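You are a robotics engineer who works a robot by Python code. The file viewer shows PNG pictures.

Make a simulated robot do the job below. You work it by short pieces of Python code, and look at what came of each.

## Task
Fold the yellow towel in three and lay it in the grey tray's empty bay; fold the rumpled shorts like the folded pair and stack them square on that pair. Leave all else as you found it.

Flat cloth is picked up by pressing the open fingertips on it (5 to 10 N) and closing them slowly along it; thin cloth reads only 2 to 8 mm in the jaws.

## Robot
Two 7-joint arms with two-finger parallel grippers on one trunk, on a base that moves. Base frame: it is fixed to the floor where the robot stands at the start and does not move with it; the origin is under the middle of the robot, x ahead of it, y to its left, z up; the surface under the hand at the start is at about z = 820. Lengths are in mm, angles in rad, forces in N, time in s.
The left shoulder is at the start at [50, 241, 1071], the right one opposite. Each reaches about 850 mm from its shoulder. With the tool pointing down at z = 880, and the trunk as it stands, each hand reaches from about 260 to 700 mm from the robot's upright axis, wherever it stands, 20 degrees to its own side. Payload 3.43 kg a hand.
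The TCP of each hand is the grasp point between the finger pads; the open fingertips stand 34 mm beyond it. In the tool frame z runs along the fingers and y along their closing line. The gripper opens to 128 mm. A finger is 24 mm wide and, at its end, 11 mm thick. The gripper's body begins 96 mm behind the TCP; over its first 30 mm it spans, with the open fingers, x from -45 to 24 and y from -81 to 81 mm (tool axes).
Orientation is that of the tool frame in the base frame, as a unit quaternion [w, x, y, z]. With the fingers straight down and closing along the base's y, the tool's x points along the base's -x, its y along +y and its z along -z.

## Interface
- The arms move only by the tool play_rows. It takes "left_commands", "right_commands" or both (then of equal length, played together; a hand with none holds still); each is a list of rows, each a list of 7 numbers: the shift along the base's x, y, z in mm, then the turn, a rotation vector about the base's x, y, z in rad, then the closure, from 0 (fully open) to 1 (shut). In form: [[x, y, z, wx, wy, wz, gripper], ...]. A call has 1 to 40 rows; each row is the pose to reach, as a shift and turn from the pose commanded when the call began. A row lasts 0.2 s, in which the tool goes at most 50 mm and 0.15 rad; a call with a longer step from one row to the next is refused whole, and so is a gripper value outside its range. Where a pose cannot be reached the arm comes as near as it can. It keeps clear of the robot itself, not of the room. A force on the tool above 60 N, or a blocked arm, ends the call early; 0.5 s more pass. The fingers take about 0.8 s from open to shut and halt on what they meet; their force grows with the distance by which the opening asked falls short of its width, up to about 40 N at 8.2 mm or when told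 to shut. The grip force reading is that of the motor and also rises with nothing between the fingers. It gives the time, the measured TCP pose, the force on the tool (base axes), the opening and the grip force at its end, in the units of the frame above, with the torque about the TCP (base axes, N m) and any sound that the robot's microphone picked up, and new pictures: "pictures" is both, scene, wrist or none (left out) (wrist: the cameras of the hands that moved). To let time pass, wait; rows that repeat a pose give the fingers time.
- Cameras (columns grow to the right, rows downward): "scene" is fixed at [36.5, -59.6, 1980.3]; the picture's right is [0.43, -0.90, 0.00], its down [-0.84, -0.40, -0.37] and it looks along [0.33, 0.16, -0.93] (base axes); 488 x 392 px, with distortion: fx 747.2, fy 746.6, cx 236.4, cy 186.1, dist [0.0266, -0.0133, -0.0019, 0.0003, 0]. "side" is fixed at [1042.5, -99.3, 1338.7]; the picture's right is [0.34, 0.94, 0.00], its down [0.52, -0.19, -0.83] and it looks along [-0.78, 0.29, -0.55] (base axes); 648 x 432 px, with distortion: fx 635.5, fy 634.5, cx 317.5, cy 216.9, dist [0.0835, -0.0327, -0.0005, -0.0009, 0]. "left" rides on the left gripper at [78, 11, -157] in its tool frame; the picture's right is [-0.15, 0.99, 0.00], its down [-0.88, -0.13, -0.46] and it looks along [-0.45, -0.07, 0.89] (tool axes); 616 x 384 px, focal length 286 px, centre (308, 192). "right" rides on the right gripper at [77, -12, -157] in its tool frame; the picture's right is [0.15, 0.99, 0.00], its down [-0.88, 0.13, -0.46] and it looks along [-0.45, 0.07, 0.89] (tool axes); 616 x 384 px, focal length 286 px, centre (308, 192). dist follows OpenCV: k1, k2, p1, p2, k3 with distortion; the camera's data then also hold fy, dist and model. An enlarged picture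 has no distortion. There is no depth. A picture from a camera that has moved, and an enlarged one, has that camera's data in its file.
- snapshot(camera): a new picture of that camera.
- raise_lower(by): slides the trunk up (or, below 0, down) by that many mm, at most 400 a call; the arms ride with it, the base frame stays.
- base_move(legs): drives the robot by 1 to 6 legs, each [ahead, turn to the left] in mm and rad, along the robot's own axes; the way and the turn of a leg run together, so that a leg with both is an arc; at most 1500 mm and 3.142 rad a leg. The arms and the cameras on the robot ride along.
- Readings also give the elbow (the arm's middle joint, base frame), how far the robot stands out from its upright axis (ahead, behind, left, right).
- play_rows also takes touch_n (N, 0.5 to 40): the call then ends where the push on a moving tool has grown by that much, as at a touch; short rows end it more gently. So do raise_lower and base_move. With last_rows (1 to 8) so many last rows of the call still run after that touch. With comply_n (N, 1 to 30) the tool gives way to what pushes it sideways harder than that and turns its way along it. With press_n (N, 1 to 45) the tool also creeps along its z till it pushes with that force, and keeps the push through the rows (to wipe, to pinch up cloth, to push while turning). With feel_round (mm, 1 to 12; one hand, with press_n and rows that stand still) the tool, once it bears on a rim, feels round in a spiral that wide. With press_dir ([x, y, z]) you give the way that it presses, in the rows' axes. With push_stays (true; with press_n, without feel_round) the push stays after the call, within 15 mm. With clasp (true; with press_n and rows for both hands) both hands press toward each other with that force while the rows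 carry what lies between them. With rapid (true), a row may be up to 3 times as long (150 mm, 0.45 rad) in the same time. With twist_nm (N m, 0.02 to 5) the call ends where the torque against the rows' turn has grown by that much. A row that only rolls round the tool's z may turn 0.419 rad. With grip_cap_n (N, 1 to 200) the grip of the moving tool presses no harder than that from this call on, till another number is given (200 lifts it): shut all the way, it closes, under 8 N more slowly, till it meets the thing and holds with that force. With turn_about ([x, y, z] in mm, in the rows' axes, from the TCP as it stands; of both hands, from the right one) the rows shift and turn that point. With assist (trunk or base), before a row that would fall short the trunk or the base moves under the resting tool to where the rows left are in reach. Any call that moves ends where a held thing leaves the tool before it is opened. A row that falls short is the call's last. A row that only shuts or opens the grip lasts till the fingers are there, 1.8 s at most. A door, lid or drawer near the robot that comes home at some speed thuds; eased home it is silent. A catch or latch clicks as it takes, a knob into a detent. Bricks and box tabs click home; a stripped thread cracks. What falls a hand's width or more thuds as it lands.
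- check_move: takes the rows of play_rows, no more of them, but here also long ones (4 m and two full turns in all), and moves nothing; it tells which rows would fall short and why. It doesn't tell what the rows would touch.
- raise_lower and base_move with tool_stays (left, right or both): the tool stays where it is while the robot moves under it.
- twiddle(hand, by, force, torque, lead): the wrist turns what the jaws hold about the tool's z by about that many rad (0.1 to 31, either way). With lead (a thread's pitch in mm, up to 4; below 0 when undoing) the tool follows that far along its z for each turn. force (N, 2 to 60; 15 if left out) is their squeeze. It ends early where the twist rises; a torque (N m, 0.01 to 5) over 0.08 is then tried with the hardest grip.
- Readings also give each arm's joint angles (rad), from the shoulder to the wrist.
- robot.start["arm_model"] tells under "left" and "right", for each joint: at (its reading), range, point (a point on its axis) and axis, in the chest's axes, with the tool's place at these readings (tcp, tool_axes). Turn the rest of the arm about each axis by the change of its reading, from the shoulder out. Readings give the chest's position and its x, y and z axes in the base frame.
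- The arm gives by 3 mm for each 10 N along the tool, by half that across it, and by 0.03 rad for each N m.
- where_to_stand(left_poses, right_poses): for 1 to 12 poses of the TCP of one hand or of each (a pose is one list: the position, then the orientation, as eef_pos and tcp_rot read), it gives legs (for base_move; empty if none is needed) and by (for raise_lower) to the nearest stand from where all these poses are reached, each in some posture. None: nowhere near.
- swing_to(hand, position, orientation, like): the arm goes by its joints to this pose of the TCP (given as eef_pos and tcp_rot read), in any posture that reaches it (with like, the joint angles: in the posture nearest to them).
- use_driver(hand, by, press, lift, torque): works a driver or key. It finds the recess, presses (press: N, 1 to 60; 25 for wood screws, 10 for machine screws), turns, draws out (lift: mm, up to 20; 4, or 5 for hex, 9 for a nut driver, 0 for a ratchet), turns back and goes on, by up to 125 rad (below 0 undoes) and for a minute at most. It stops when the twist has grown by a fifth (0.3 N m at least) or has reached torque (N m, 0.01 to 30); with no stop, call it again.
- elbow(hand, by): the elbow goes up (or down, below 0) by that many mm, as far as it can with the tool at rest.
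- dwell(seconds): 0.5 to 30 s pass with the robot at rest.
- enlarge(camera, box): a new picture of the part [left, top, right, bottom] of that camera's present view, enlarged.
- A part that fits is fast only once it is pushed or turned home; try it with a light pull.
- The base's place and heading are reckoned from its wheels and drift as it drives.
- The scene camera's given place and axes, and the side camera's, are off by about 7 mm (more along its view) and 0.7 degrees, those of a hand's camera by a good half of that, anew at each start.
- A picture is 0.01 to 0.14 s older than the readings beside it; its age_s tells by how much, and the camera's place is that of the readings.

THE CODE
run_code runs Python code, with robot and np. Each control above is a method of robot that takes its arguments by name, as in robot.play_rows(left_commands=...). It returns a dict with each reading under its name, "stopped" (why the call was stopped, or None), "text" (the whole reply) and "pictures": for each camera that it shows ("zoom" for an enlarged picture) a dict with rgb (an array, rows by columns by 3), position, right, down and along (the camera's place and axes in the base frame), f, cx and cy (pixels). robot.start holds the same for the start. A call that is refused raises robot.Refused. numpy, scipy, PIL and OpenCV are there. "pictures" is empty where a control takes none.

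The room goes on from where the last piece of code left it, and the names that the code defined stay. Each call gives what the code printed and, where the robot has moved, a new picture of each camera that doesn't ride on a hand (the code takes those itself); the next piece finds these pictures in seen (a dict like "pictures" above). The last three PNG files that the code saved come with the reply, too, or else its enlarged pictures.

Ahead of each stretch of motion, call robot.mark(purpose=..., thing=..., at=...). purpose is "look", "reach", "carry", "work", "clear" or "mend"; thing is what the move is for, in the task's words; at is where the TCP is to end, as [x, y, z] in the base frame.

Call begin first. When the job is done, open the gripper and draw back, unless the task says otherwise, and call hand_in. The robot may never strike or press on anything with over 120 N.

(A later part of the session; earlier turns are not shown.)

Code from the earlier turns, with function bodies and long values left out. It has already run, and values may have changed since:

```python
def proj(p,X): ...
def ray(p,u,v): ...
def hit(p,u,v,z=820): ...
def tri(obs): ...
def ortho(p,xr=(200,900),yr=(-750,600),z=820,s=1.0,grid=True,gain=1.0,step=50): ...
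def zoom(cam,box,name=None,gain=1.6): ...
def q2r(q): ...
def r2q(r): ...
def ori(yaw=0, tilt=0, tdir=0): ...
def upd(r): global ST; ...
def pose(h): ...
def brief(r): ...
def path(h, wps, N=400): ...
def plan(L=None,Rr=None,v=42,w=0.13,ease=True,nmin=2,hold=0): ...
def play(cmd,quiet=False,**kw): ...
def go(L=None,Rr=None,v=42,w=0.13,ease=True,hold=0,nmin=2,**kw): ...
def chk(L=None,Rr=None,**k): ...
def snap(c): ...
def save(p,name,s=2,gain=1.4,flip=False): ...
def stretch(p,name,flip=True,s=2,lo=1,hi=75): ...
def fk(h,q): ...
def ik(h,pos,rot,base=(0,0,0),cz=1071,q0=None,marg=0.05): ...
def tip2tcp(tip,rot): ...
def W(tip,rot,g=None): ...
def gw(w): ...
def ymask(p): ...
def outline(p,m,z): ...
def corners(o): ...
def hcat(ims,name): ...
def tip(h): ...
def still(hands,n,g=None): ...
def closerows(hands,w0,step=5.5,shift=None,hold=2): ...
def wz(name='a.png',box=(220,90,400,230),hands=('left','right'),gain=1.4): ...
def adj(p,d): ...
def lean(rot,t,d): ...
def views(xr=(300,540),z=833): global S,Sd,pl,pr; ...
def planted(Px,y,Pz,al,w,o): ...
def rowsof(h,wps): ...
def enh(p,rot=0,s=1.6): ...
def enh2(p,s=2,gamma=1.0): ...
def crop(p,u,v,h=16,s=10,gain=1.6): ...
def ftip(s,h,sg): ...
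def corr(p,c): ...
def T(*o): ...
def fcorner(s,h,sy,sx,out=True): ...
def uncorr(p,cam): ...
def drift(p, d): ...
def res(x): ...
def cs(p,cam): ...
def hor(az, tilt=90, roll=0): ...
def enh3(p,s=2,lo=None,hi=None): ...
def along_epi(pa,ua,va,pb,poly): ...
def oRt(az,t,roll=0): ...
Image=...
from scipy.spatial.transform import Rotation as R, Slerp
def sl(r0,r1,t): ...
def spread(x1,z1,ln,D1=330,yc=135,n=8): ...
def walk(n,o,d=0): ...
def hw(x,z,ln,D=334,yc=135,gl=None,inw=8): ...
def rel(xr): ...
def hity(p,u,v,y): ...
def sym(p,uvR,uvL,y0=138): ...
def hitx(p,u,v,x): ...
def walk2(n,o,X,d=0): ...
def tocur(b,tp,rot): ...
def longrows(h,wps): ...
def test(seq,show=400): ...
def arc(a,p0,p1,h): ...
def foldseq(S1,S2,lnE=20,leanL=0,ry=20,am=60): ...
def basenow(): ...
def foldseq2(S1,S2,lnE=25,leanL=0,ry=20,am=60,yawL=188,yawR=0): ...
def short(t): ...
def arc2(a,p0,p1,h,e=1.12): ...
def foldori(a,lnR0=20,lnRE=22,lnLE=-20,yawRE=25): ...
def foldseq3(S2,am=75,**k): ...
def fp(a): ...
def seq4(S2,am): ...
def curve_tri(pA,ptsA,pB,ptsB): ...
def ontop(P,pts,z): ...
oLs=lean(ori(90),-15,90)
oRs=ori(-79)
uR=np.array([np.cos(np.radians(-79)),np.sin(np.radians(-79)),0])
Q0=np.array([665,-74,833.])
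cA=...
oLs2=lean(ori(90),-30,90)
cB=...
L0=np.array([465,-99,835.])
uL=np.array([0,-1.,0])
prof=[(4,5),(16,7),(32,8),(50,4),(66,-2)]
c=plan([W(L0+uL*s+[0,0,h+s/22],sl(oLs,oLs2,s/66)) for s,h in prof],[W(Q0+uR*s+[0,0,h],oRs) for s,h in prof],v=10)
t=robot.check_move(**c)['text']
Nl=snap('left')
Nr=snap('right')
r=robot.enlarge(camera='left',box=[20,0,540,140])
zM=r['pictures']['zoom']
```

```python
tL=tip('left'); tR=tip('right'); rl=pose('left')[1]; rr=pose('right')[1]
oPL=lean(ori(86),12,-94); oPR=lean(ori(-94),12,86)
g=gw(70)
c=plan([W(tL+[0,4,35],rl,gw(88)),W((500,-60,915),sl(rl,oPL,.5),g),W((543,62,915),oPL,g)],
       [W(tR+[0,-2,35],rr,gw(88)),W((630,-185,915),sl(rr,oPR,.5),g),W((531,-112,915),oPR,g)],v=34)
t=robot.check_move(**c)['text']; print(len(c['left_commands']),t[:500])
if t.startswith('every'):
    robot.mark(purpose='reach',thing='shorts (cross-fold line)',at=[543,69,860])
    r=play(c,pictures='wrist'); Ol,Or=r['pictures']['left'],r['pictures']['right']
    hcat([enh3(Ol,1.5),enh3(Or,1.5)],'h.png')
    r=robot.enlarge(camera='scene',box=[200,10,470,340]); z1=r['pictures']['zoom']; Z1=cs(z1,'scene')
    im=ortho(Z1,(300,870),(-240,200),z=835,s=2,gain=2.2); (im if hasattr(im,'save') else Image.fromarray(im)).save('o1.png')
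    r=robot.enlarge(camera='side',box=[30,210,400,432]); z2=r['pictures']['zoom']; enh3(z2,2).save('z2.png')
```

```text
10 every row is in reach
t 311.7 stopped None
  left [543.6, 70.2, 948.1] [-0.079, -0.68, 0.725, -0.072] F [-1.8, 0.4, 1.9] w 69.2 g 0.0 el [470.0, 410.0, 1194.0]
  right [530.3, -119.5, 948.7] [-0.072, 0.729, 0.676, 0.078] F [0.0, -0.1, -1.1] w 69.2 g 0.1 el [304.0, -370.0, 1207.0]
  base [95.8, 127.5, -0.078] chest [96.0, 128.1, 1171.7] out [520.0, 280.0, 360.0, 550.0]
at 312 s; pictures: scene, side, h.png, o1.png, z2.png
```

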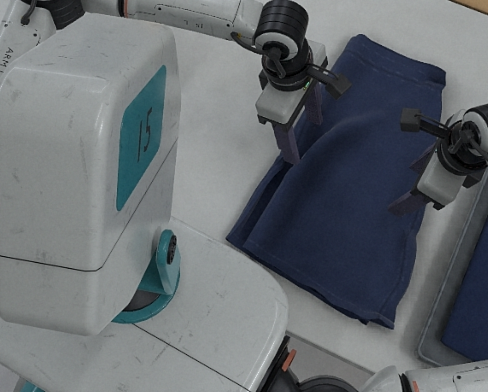

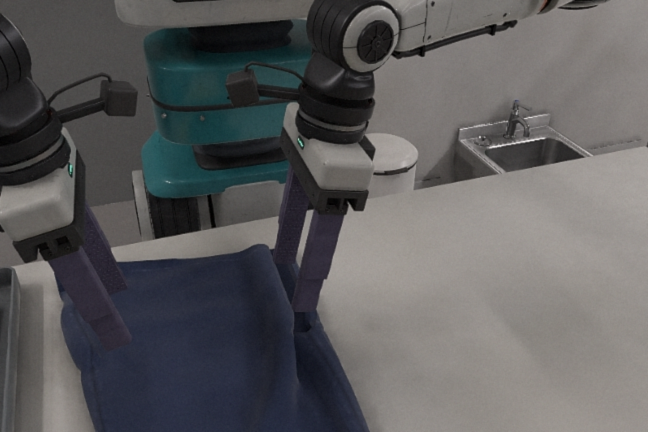

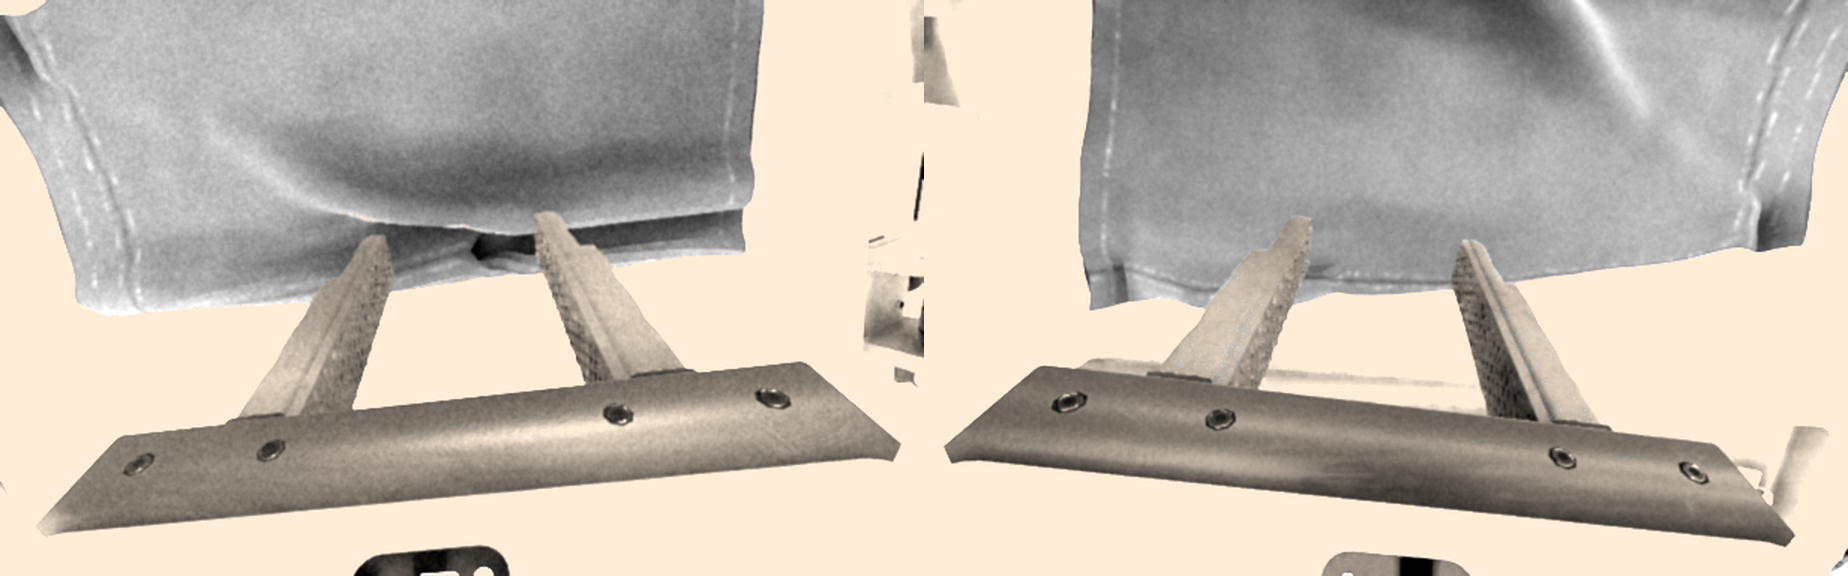

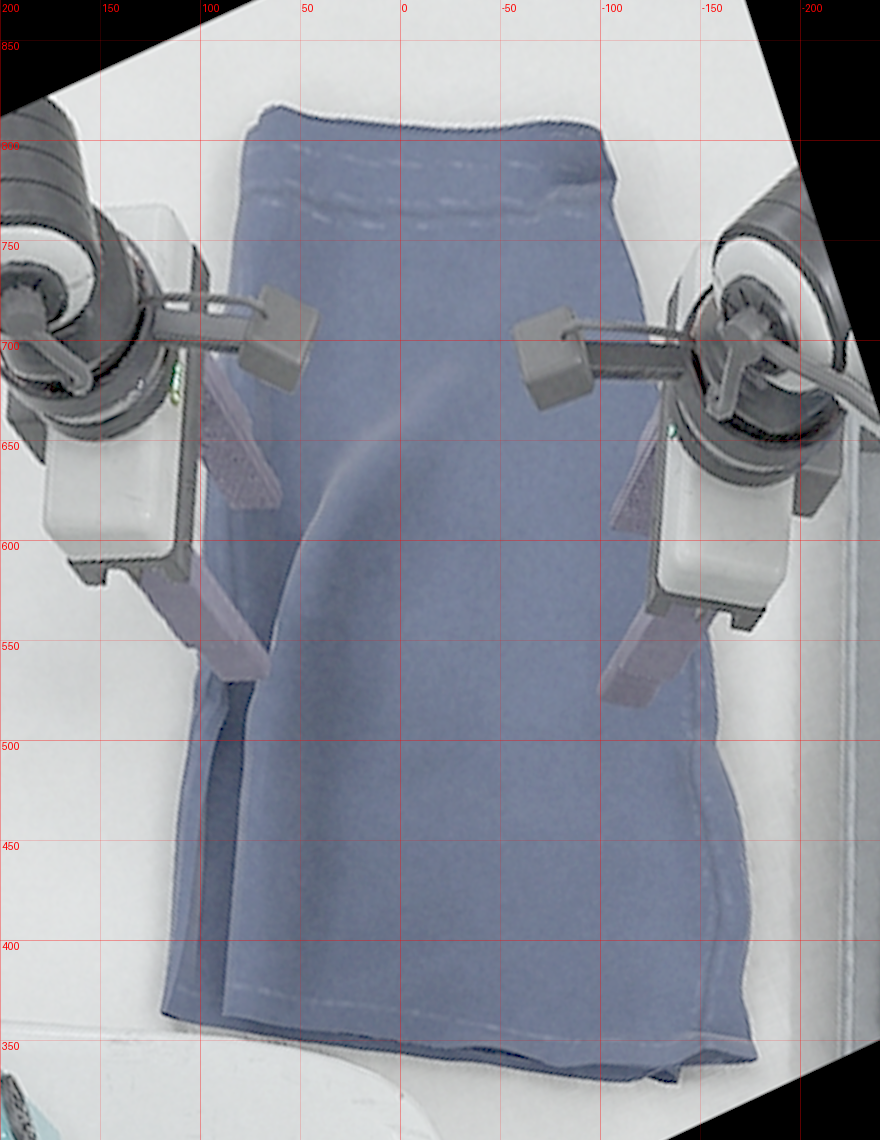

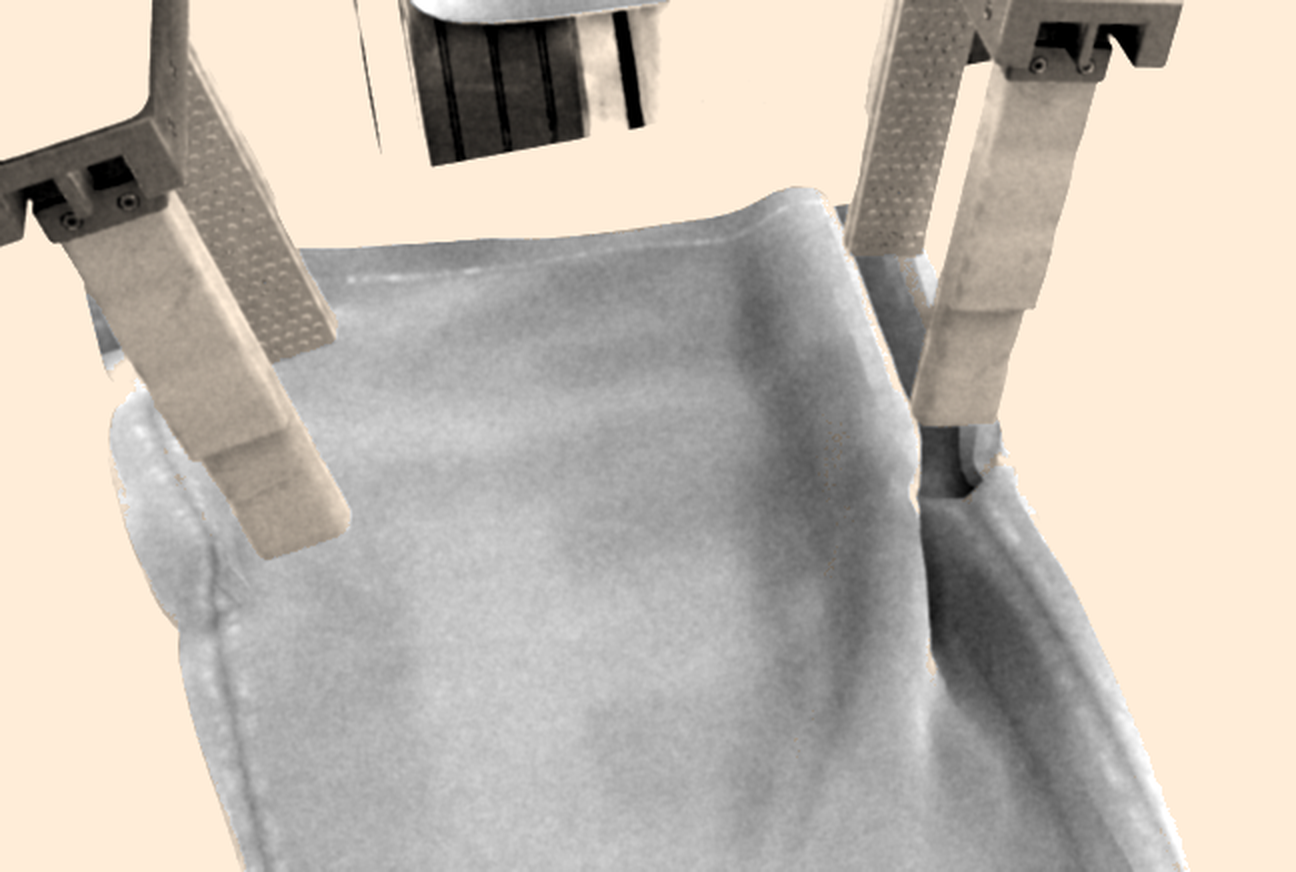

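```python
c=plan([W((544,58,833),oPL,gw(70))],[W((532,-110,833),oPR,gw(70))],v=24)
t=robot.check_move(**c)['text']; print(t[:300])
if t.startswith('every'):
    r=play(c,quiet=True)
    r=play(still(['left','right'],4),press_n=9,press_dir=[0,0,-1])
    print(tip('left'),tip('right'))
    cc=closerows(['left','right'],70,step=6.5,hold=4)
    r=play(cc,press_n=9,press_dir=[0,0,-1],pictures='wrist')
    print(tip('left'),tip('right'))
    Ol,Or=r['pictures']['left'],r['pictures']['right']
    hcat([enh3(Ol,1.5),enh3(Or,1.5)],'h.png')
    r=robot.enlarge(camera='scene',box=[200,10,470,340]); z1=r['pictures']['zoom']; Z1=cs(z1,'scene')
    im=ortho(Z1,(300,870),(-240,200),z=835,s=2,gain=2.2); (im if hasattr(im,'save') else Image.fromarray(im)).save('o1.png')
    r=robot.enlarge(camera='side',box=[30,210,400,432]); z2=r['pictures']['zoom']; enh3(z2,2).save('z2.png')
```

```text
every row is in reach
t 314.2 stopped None
  left [544.9, 64.7, 860.7] [-0.074, -0.677, 0.728, -0.074] F [-0.8, 1.6, 7.9] w 68.8 g 0.1 el [471.0, 398.0, 1152.9]
  right [532.1, -116.4, 859.5] [-0.069, 0.728, 0.678, 0.075] F [-0.5, -0.2, 9.1] w 69.2 g 0.1 el [319.0, -361.0, 1177.0]
  base [95.7, 127.5, -0.078] chest [94.9, 128.5, 1171.3] out [520.0, 280.0, 360.0, 540.0]
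[544.64317924  57.62483976 827.44528378] [ 532.63159529 -109.52679515  826.20620986]
t 318.3 stopped stopped in row 8 (left hand): the held thing left the tool; the commanded pose is now the measured one
  left [544.7, 63.8, 862.1] [-0.076, -0.68, 0.726, -0.073] F [-0.5, 1.3, 4.5] w 18.2 g 3.1 el [471.0, 398.0, 1152.9]
  right [533.2, -115.9, 860.3] [-0.071, 0.727, 0.679, 0.078] F [0.2, 0.7, 2.5] w 17.9 g 0.8 el [318.0, -362.0, 1176.0]
  base [95.8, 127.6, -0.078] chest [95.6, 128.3, 1170.7] out [520.0, 280.0, 360.0, 540.0]
[544.32377059  56.68602922 828.85470152] [ 533.77739471 -108.79356697  827.0559746 ]
at 318 s; pictures: scene, side, h.png, o1.png, z2.png
```

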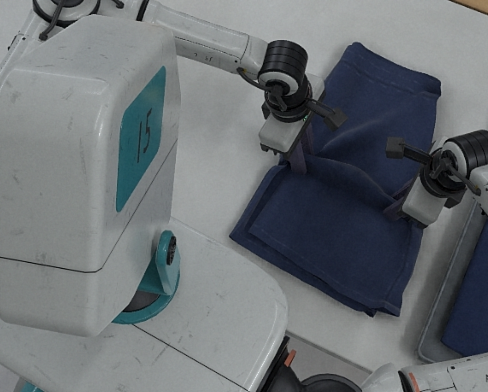

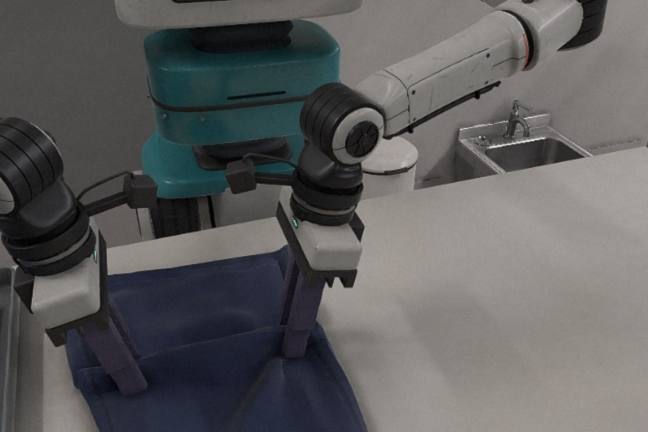

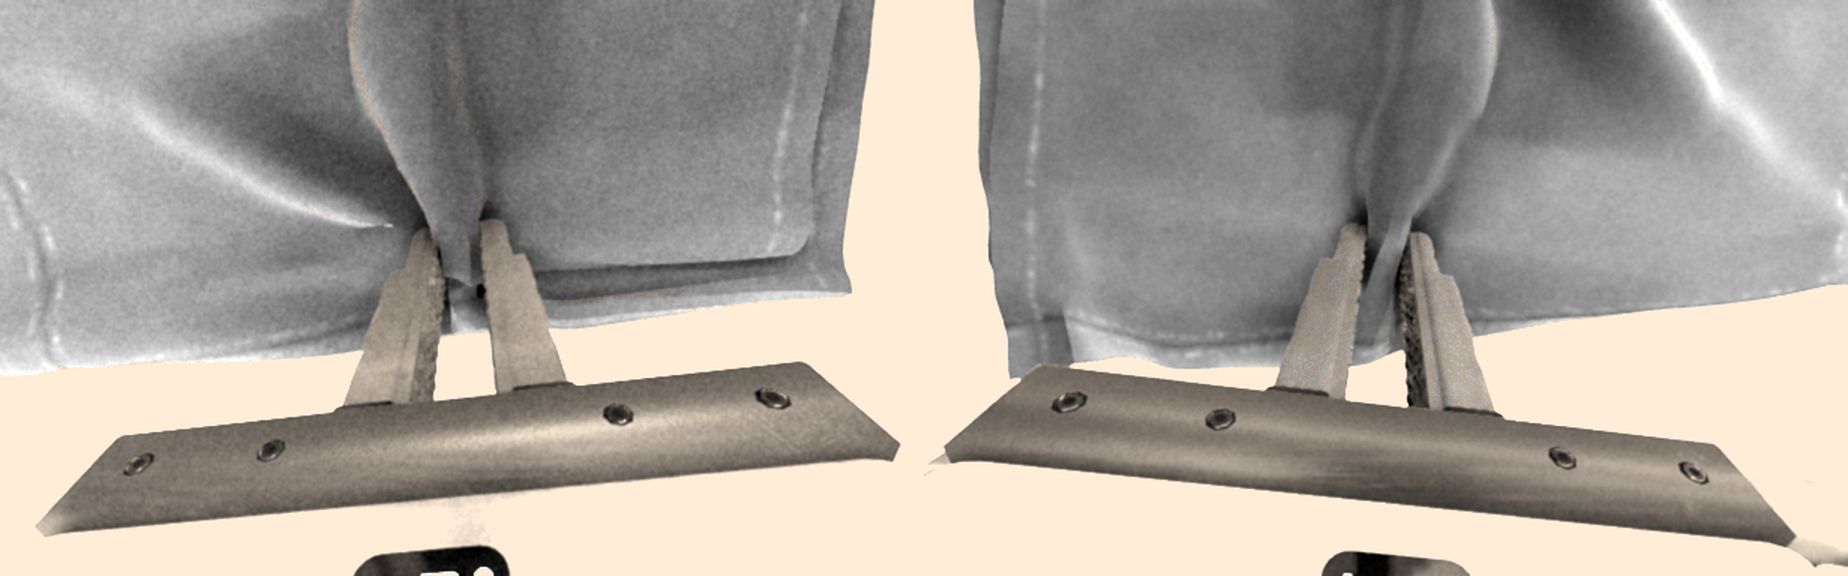

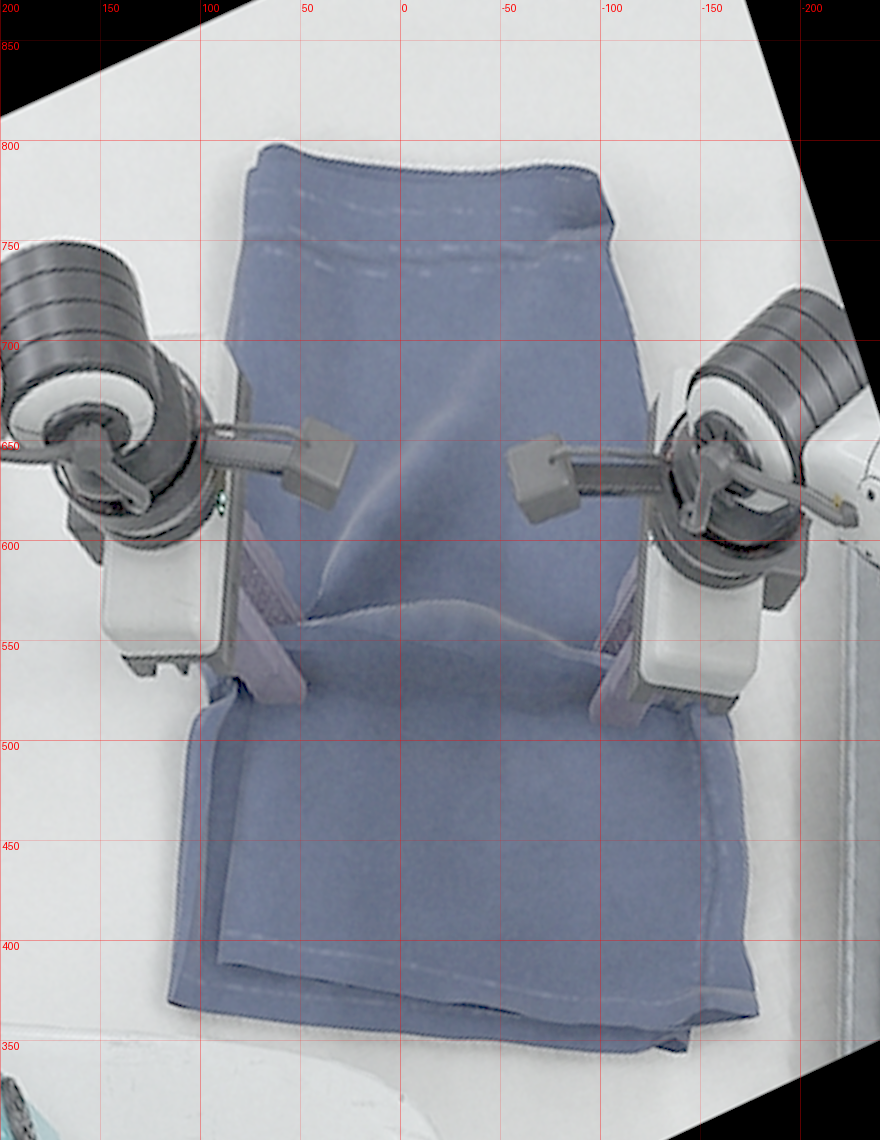

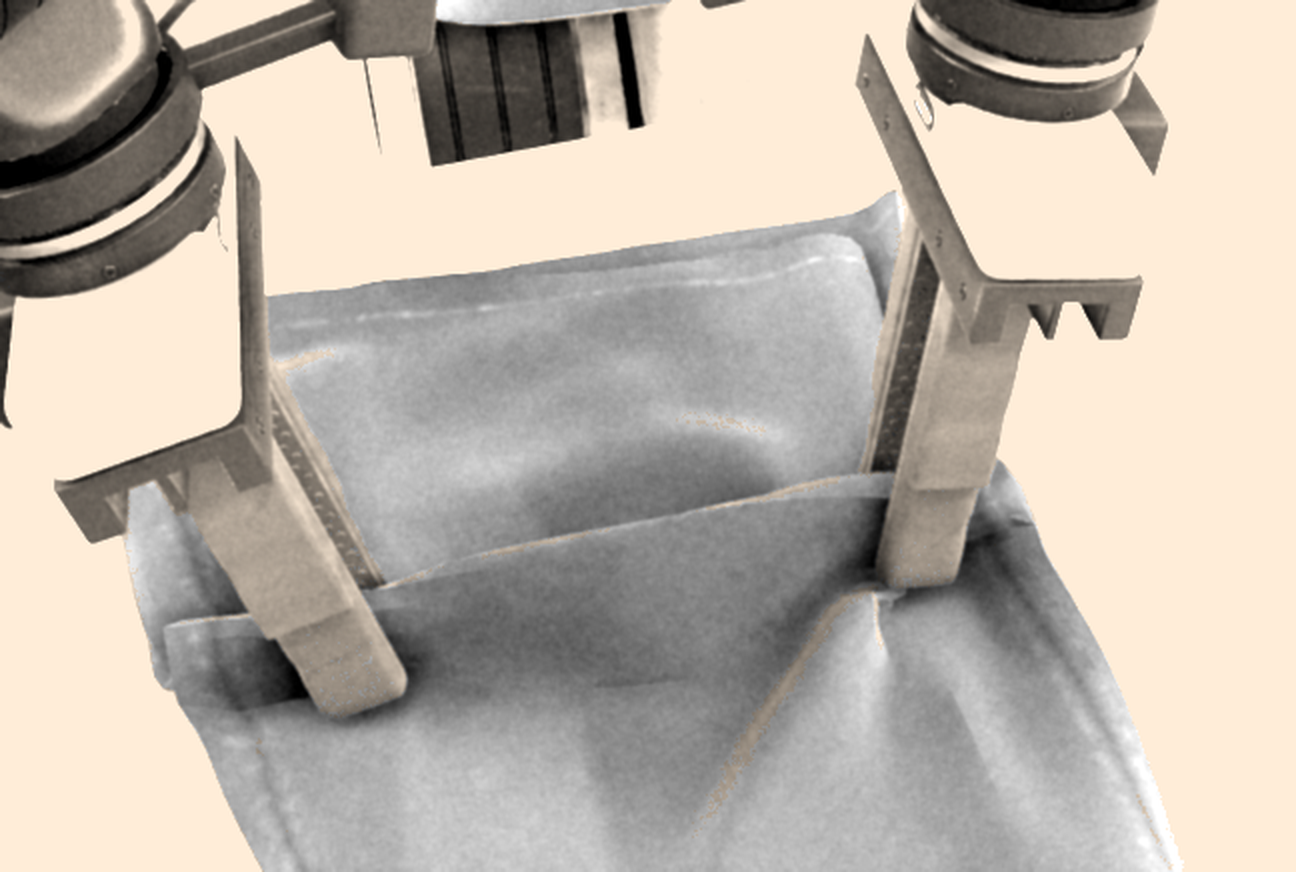

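```python
cc=closerows(['left','right'],18,step=4.5,hold=4)
r=play(cc,press_n=9,press_dir=[0,0,-1],pictures='wrist')
print(tip('left'),tip('right'))
Ol,Or=r['pictures']['left'],r['pictures']['right']
hcat([enh3(Ol,1.5),enh3(Or,1.5)],'h.png')
r=robot.enlarge(camera='scene',box=[200,10,470,340]); z1=r['pictures']['zoom']; Z1=cs(z1,'scene')
im=ortho(Z1,(300,870),(-240,200),z=835,s=2,gain=2.2); (im if hasattr(im,'save') else Image.fromarray(im)).save('o1.png')
```

```text
t 320.6 stopped None
  left [544.9, 63.7, 861.4] [-0.078, -0.679, 0.726, -0.075] F [-1.6, 0.8, 9.3] w 10.6 g 39.0 el [471.0, 398.0, 1152.0]
  right [534.0, -115.2, 860.5] [-0.071, 0.727, 0.678, 0.085] F [-0.5, 0.8, 8.7] w 7.6 g 38.7 el [317.0, -363.0, 1175.0]
  base [95.8, 127.6, -0.078] chest [94.8, 128.6, 1171.0] out [520.0, 280.0, 360.0, 540.0]
[544.51212851  56.39471288 828.19635056] [ 534.92823138 -107.77476069  827.33368866]
at 321 s; pictures: scene, side, h.png, o1.png
```

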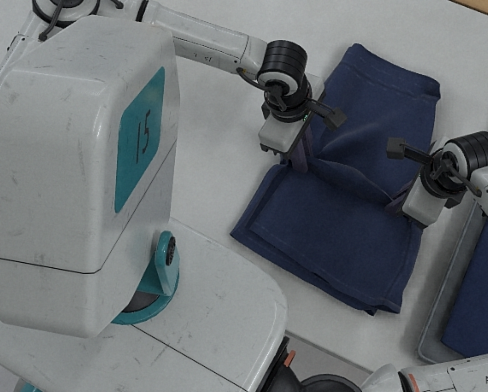

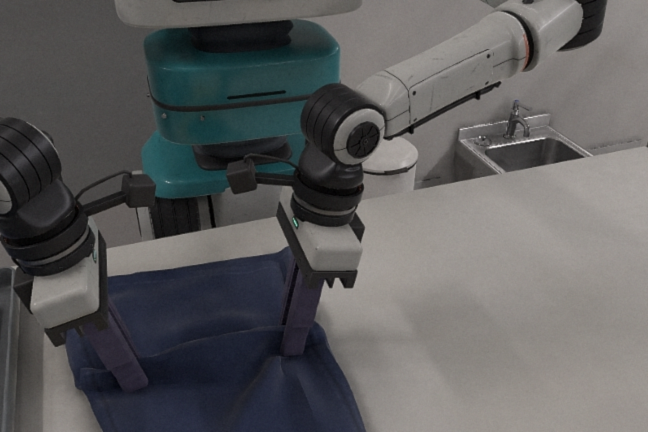

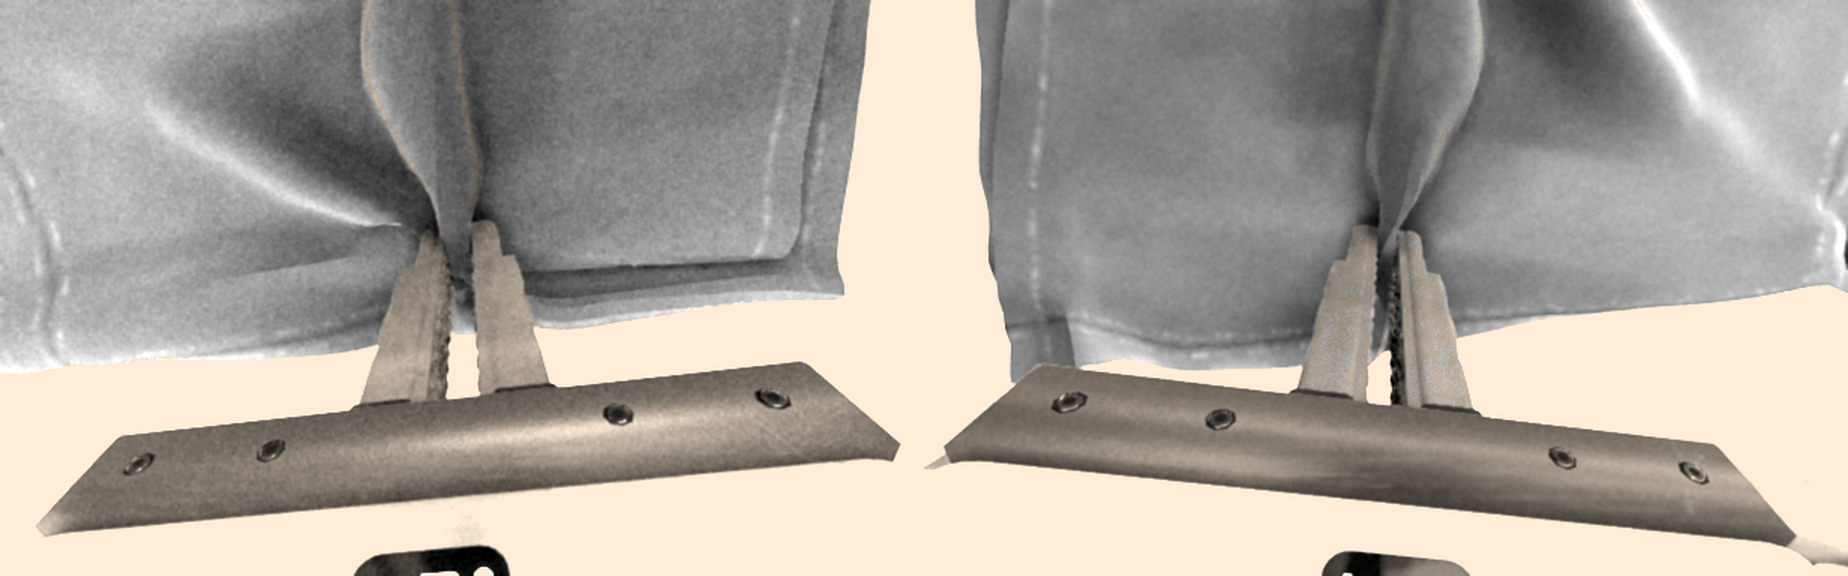

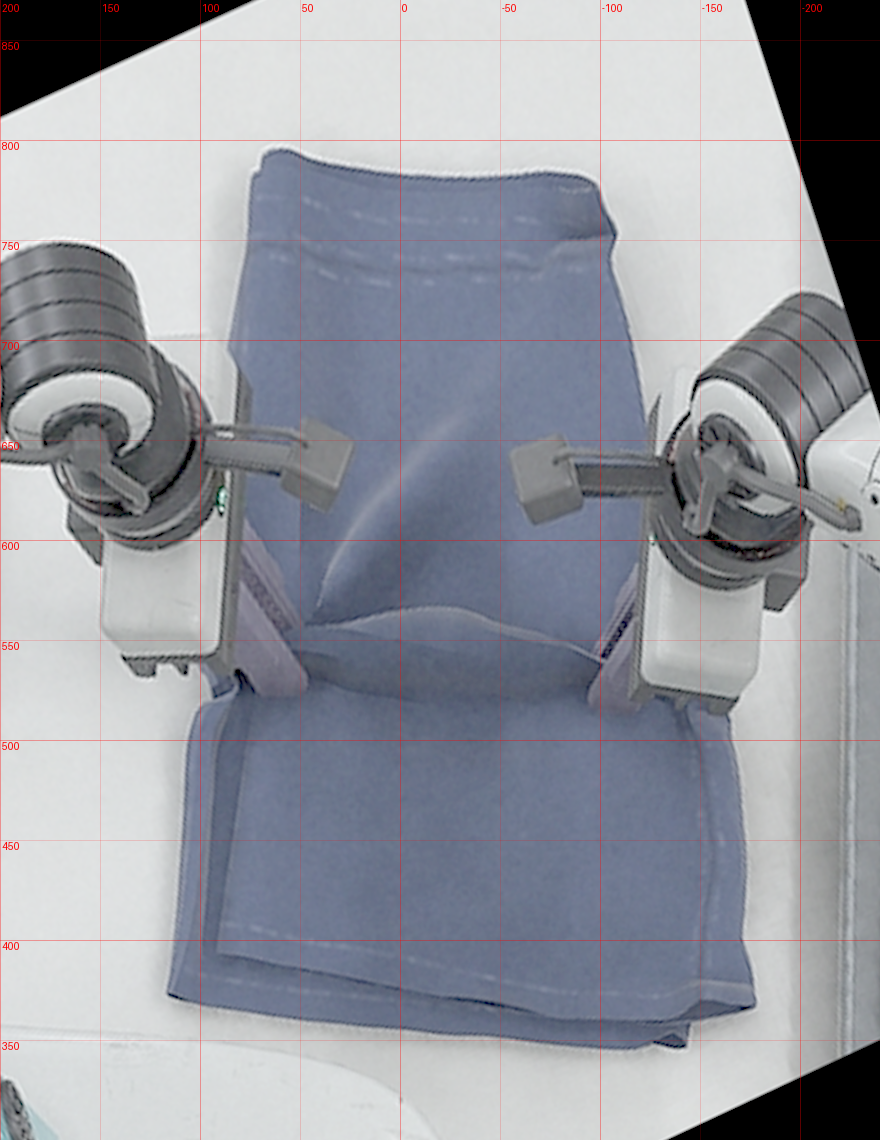

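```python
tL=tip('left'); tR=tip('right'); rl=pose('left')[1]; rr=pose('right')[1]
c=plan([W(tL+[0,0,30],rl),W(tL+[0,0,110],rl)],[W(tR+[0,0,31],rr),W(tR+[0,0,111],rr)],v=18)
t=robot.check_move(**c)['text']; print(t[:200])
robot.mark(purpose='work',thing='shorts (fold across by lifting at the fold line)',at=[545,64,1150])
r=play(c,pictures='wrist')
Ol,Or=r['pictures']['left'],r['pictures']['right']
hcat([enh3(Ol,1.5),enh3(Or,1.5)],'h.png')
r=robot.enlarge(camera='scene',box=[200,40,470,340]); z1=r['pictures']['zoom']; enh3(z1,2.4).save('z1.png')
r=robot.enlarge(camera='side',box=[0,190,400,432]); z2=r['pictures']['zoom']; enh3(z2,2).save('z2.png')
```

```text
every row is in reach
t 322.7 stopped None
  left [545.6, 64.2, 967.0] [-0.077, -0.679, 0.727, -0.072] F [-2.2, 0.4, 1.0] w 10.3 g 37.6 el [469.0, 404.0, 1203.0]
  right [533.1, -116.1, 965.9] [-0.072, 0.727, 0.678, 0.08] F [1.3, 0.7, -0.4] w 7.6 g 38.3 el [305.0, -368.0, 1214.0]
  base [95.8, 127.6, -0.078] chest [96.2, 128.1, 1169.9] out [520.0, 280.0, 360.0, 550.0]
at 323 s; pictures: scene, side, h.png, z1.png, z2.png
```

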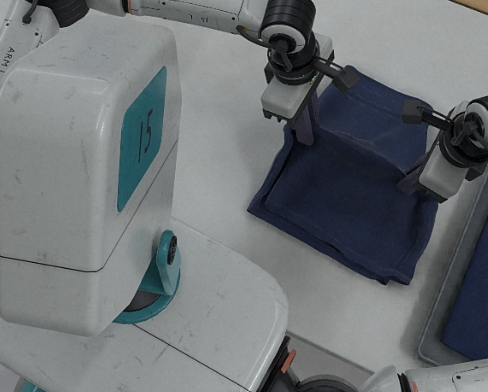

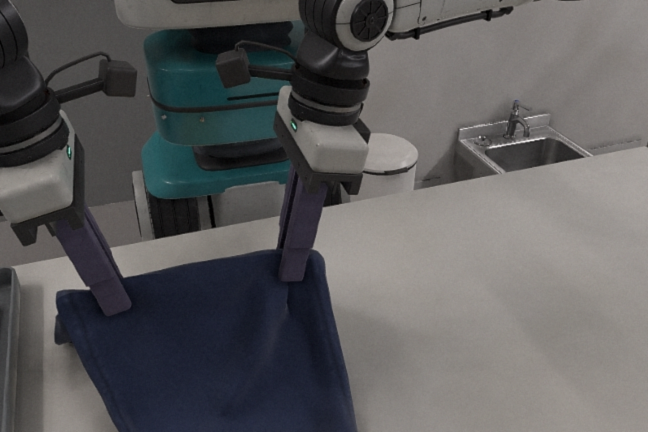

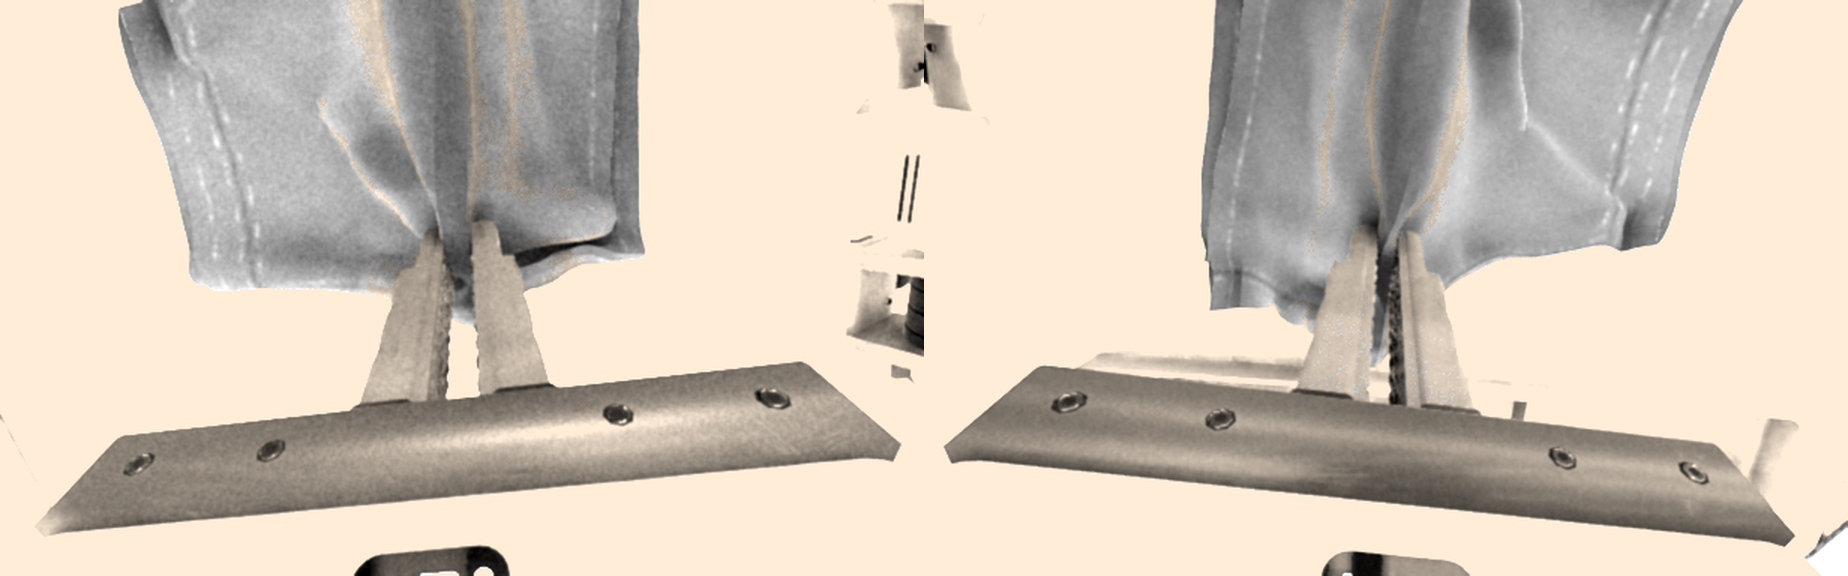

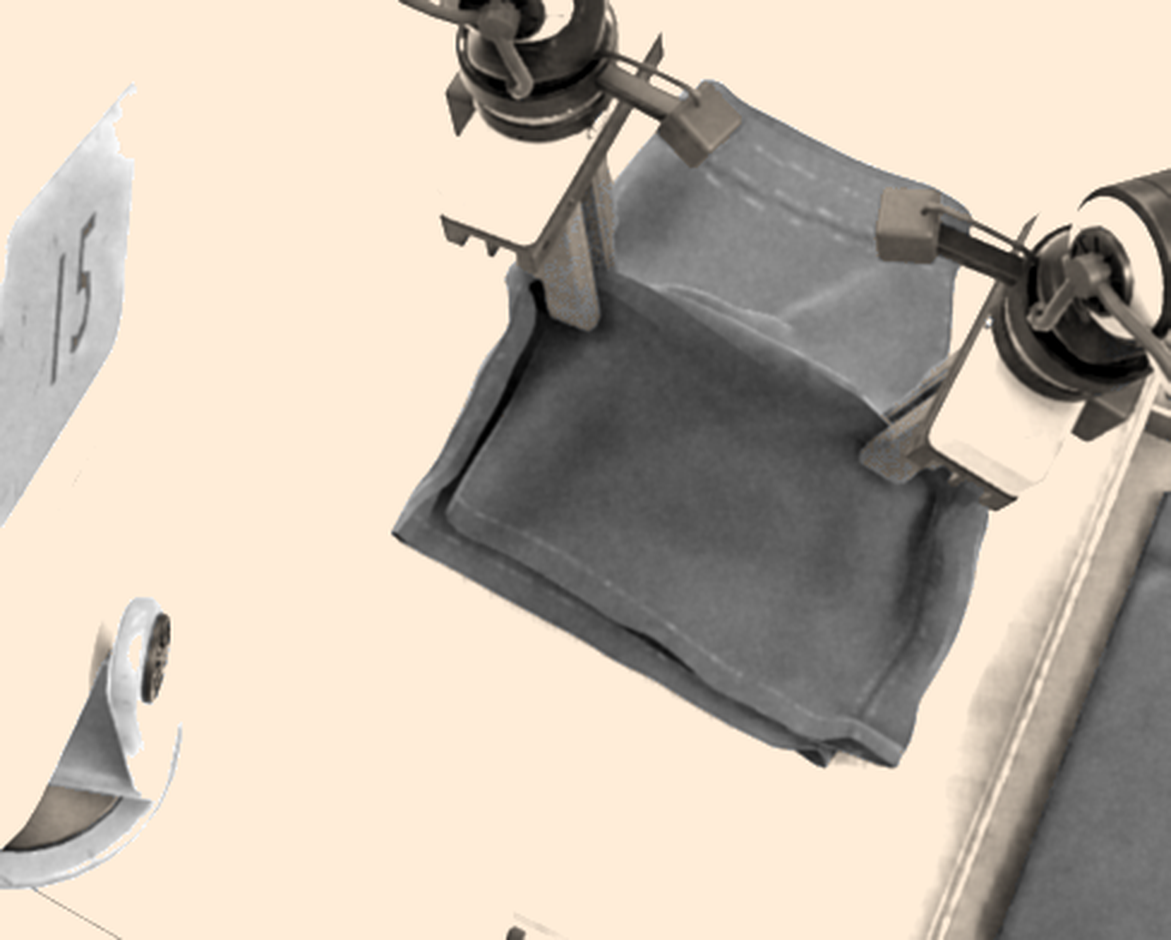

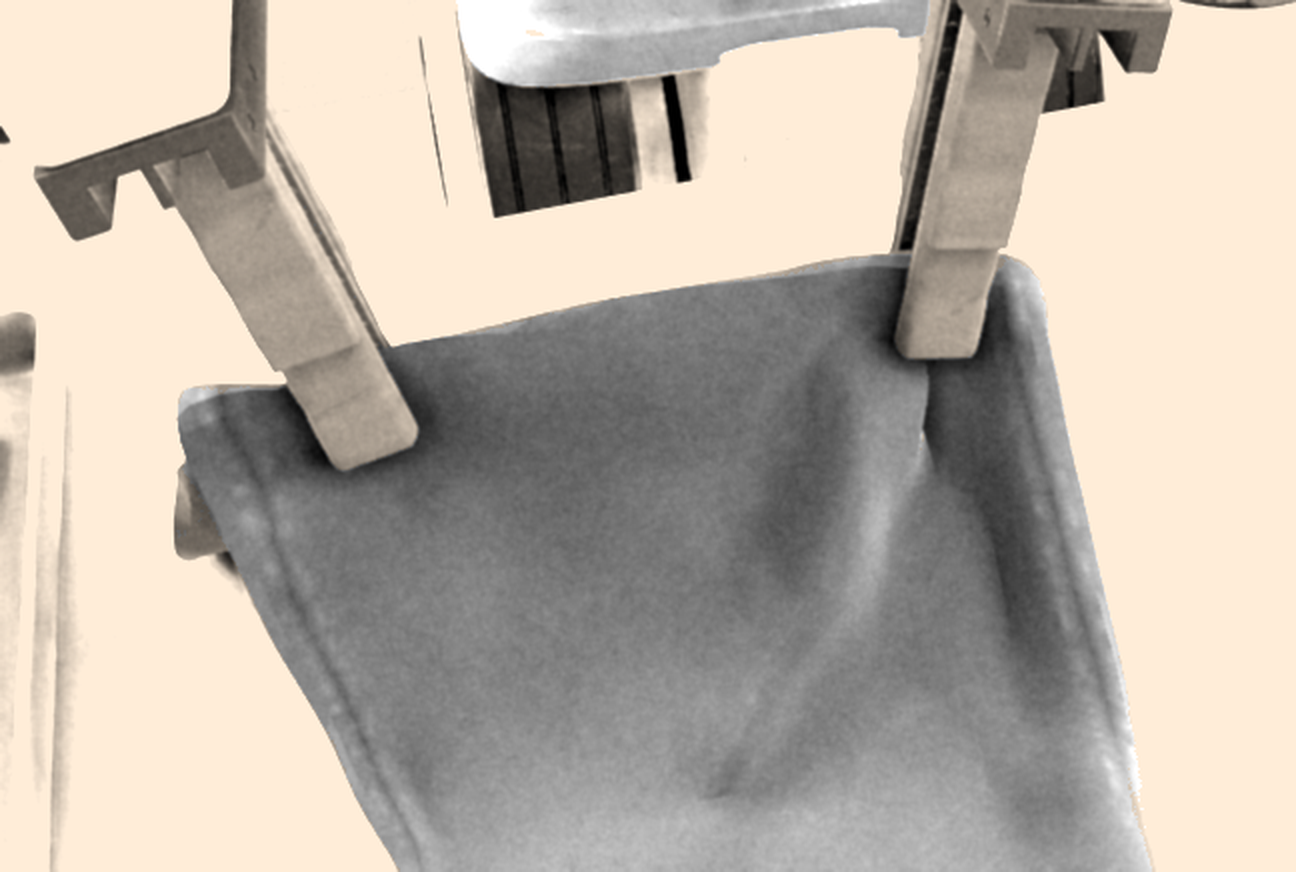

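```python
tL=tip('left'); tR=tip('right'); rl=pose('left')[1]; rr=pose('right')[1]
Dh=np.linalg.norm((tL-tR)[:2]); az0=np.degrees(np.arctan2(*(tR-tL)[1::-1])); print(Dh,az0)
def pk(x,yl,z,ln,az=-91):
    rz=R.from_euler('z',az-az0,degrees=True); u=np.array([np.cos(np.radians(az)),np.sin(np.radians(az)),0])
    pL_=np.array([x,yl,z]); return (pL_,lean(rz*rl,ln,az+90)),(pL_+u*Dh,lean(rz*rr,ln,az+90))
bn=basenow(); bnow=(bn[0],bn[1],np.degrees(bn[2]))
for F in [(-60,-380,0),(-60,-300,-8),(-50,-250,-15),(-40,-200,-22),(-100,-300,-8),(-90,-250,-15)]:
    seq=[(bnow,(tL+[0,0,190],rl),(tR+[0,0,190],rr))]+[(F,)+pk(x,-299,z,ln) for x,z,ln in [(520,1125,10),(635,1110,15),(560,1020,28),(470,930,42),(385,865,55),(385,865,62)]]
    print(F,short(test(seq,2000)))
```

```text
166.3309700576624 -93.92402092614644
(-60, -380, 0) l:3, 6, 7(the arm is stretched 10.0) r:6, 7(joint 3, 5 at its end  36.0)
(-60, -300, -8) r:3, 6, 7(the arm is stretched 32.0)
(-50, -250, -15) r:3(joint 4 at its end (1  59.0)
(-40, -200, -22) r:3, 4(joint 4 at its end (1  92.0)
(-100, -300, -8) l:3(the arm is stretched 43.0) r:3, 4, 6, 7(joint 4 at its end (1  85.0)
(-90, -250, -15) l:3(the arm is stretched 10.0) r:3, 4(the arm is stretched 112.0)
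at 323 s; pictures: scene, side
```

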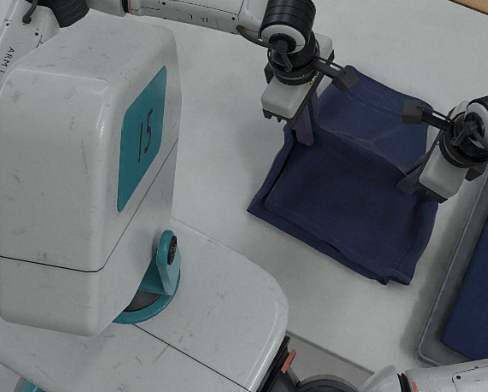

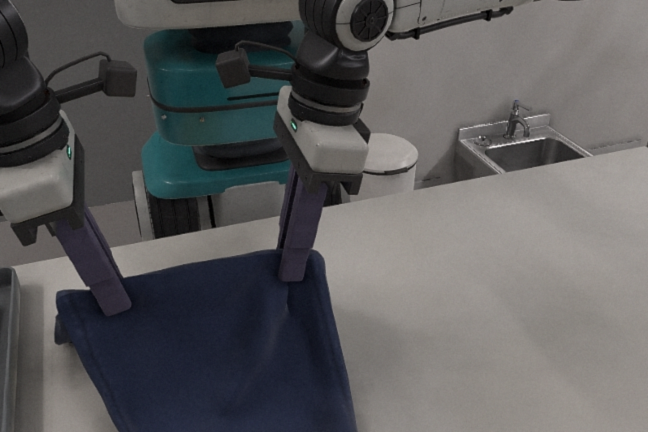

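```python
for F in [(-60,-380,0),(-80,-380,0),(-60,-300,-8),(-70,-330,-8),(-60,-300,-15),(-50,-250,-15),(-70,-270,-15),(-50,-250,-22),(-40,-200,-22),(-50,-200,-28)]:
    seq=[(bnow,(tL+[0,0,190],rl),(tR+[0,0,190],rr))]+[(F,)+pk(x,-299,z,ln) for x,z,ln in [(500,1125,20),(635,1110,35),(590,1050,38),(540,1000,42),(490,950,46),(440,900,50),(385,865,55),(385,865,62)]]
    print(F,short(test(seq,2000)))
```

```text
(-60, -380, 0) l:8, 9(joint 5 at its end (1  54.0) r:8, 9(joint 5 at its end (1  52.0)
(-80, -380, 0) l:8, 9(joint 5 at its end (1  46.0) r:8, 9(joint 5 at its end (1  46.0)
(-60, -300, -8) r:8, 9(joint 5 at its end (1  52.0)
(-70, -330, -8) l:9(joint 3, 5 at its end  4.0) r:8, 9(joint 5 at its end (1  49.0)
(-60, -300, -15) r:8, 9(joint 5 at its end (1  41.0)
(-50, -250, -15) OK
(-70, -270, -15) r:8, 9(joint 5 at its end (1  28.0)
(-50, -250, -22) OK
(-40, -200, -22) OK
(-50, -200, -28) r:3(the arm is stretched 21.0)
at 323 s; pictures: scene, side
```

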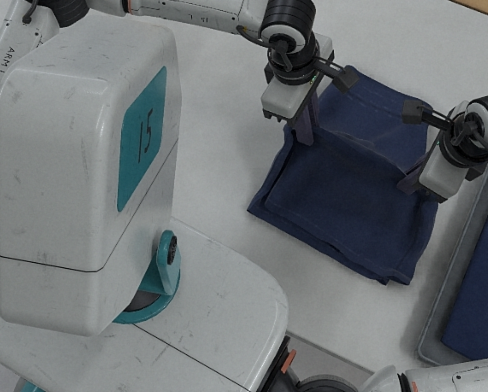

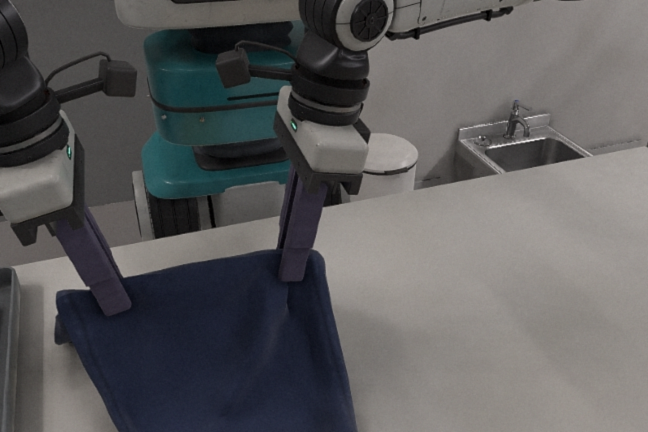

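```python
c=plan([W(tL+[0,0,110],rl),W(tL+[10,20,200],lean(rl,10,az0+90))],[W(tR+[0,0,110],rr),W(tR+[10,20,200],lean(rr,10,az0+90))],v=28)
t=robot.check_move(**c)['text']; print(t[:200])
if t.startswith('every'):
    robot.mark(purpose='work',thing='shorts (fold across by lifting at the fold line)',at=[550,84,1166])
    r=play(c,pictures='wrist')
    Ol,Or=r['pictures']['left'],r['pictures']['right']
    hcat([enh3(Ol,1.5),enh3(Or,1.5)],'h.png')
    r=robot.enlarge(camera='scene',box=[230,30,488,260]); z1=r['pictures']['zoom']; enh3(z1,2.4).save('z1.png')
    r=robot.enlarge(camera='side',box=[0,40,420,400]); z2=r['pictures']['zoom']; enh3(z2,2).save('z2.png')
    print(tip('left'),tip('right'))
```

```text
every row is in reach
t 325.3 stopped None
  left [550.0, 84.7, 1166.5] [-0.018, -0.669, 0.731, -0.134] F [-2.4, 0.0, 0.3] w 10.3 g 37.3 el [439.0, 414.0, 1306.0]
  right [537.6, -95.3, 1165.1] [-0.009, 0.718, 0.682, 0.137] F [0.4, 1.4, -1.1] w 7.6 g 38.0 el [299.0, -347.0, 1289.0]
  base [95.8, 127.5, -0.078] chest [96.3, 128.2, 1171.0] out [500.0, 280.0, 370.0, 520.0]
[ 555.20013357   77.2217826  1133.74278896] [ 543.87465388  -88.50366024 1132.38244379]
at 327 s; pictures: scene, side, h.png, z1.png, z2.png
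```

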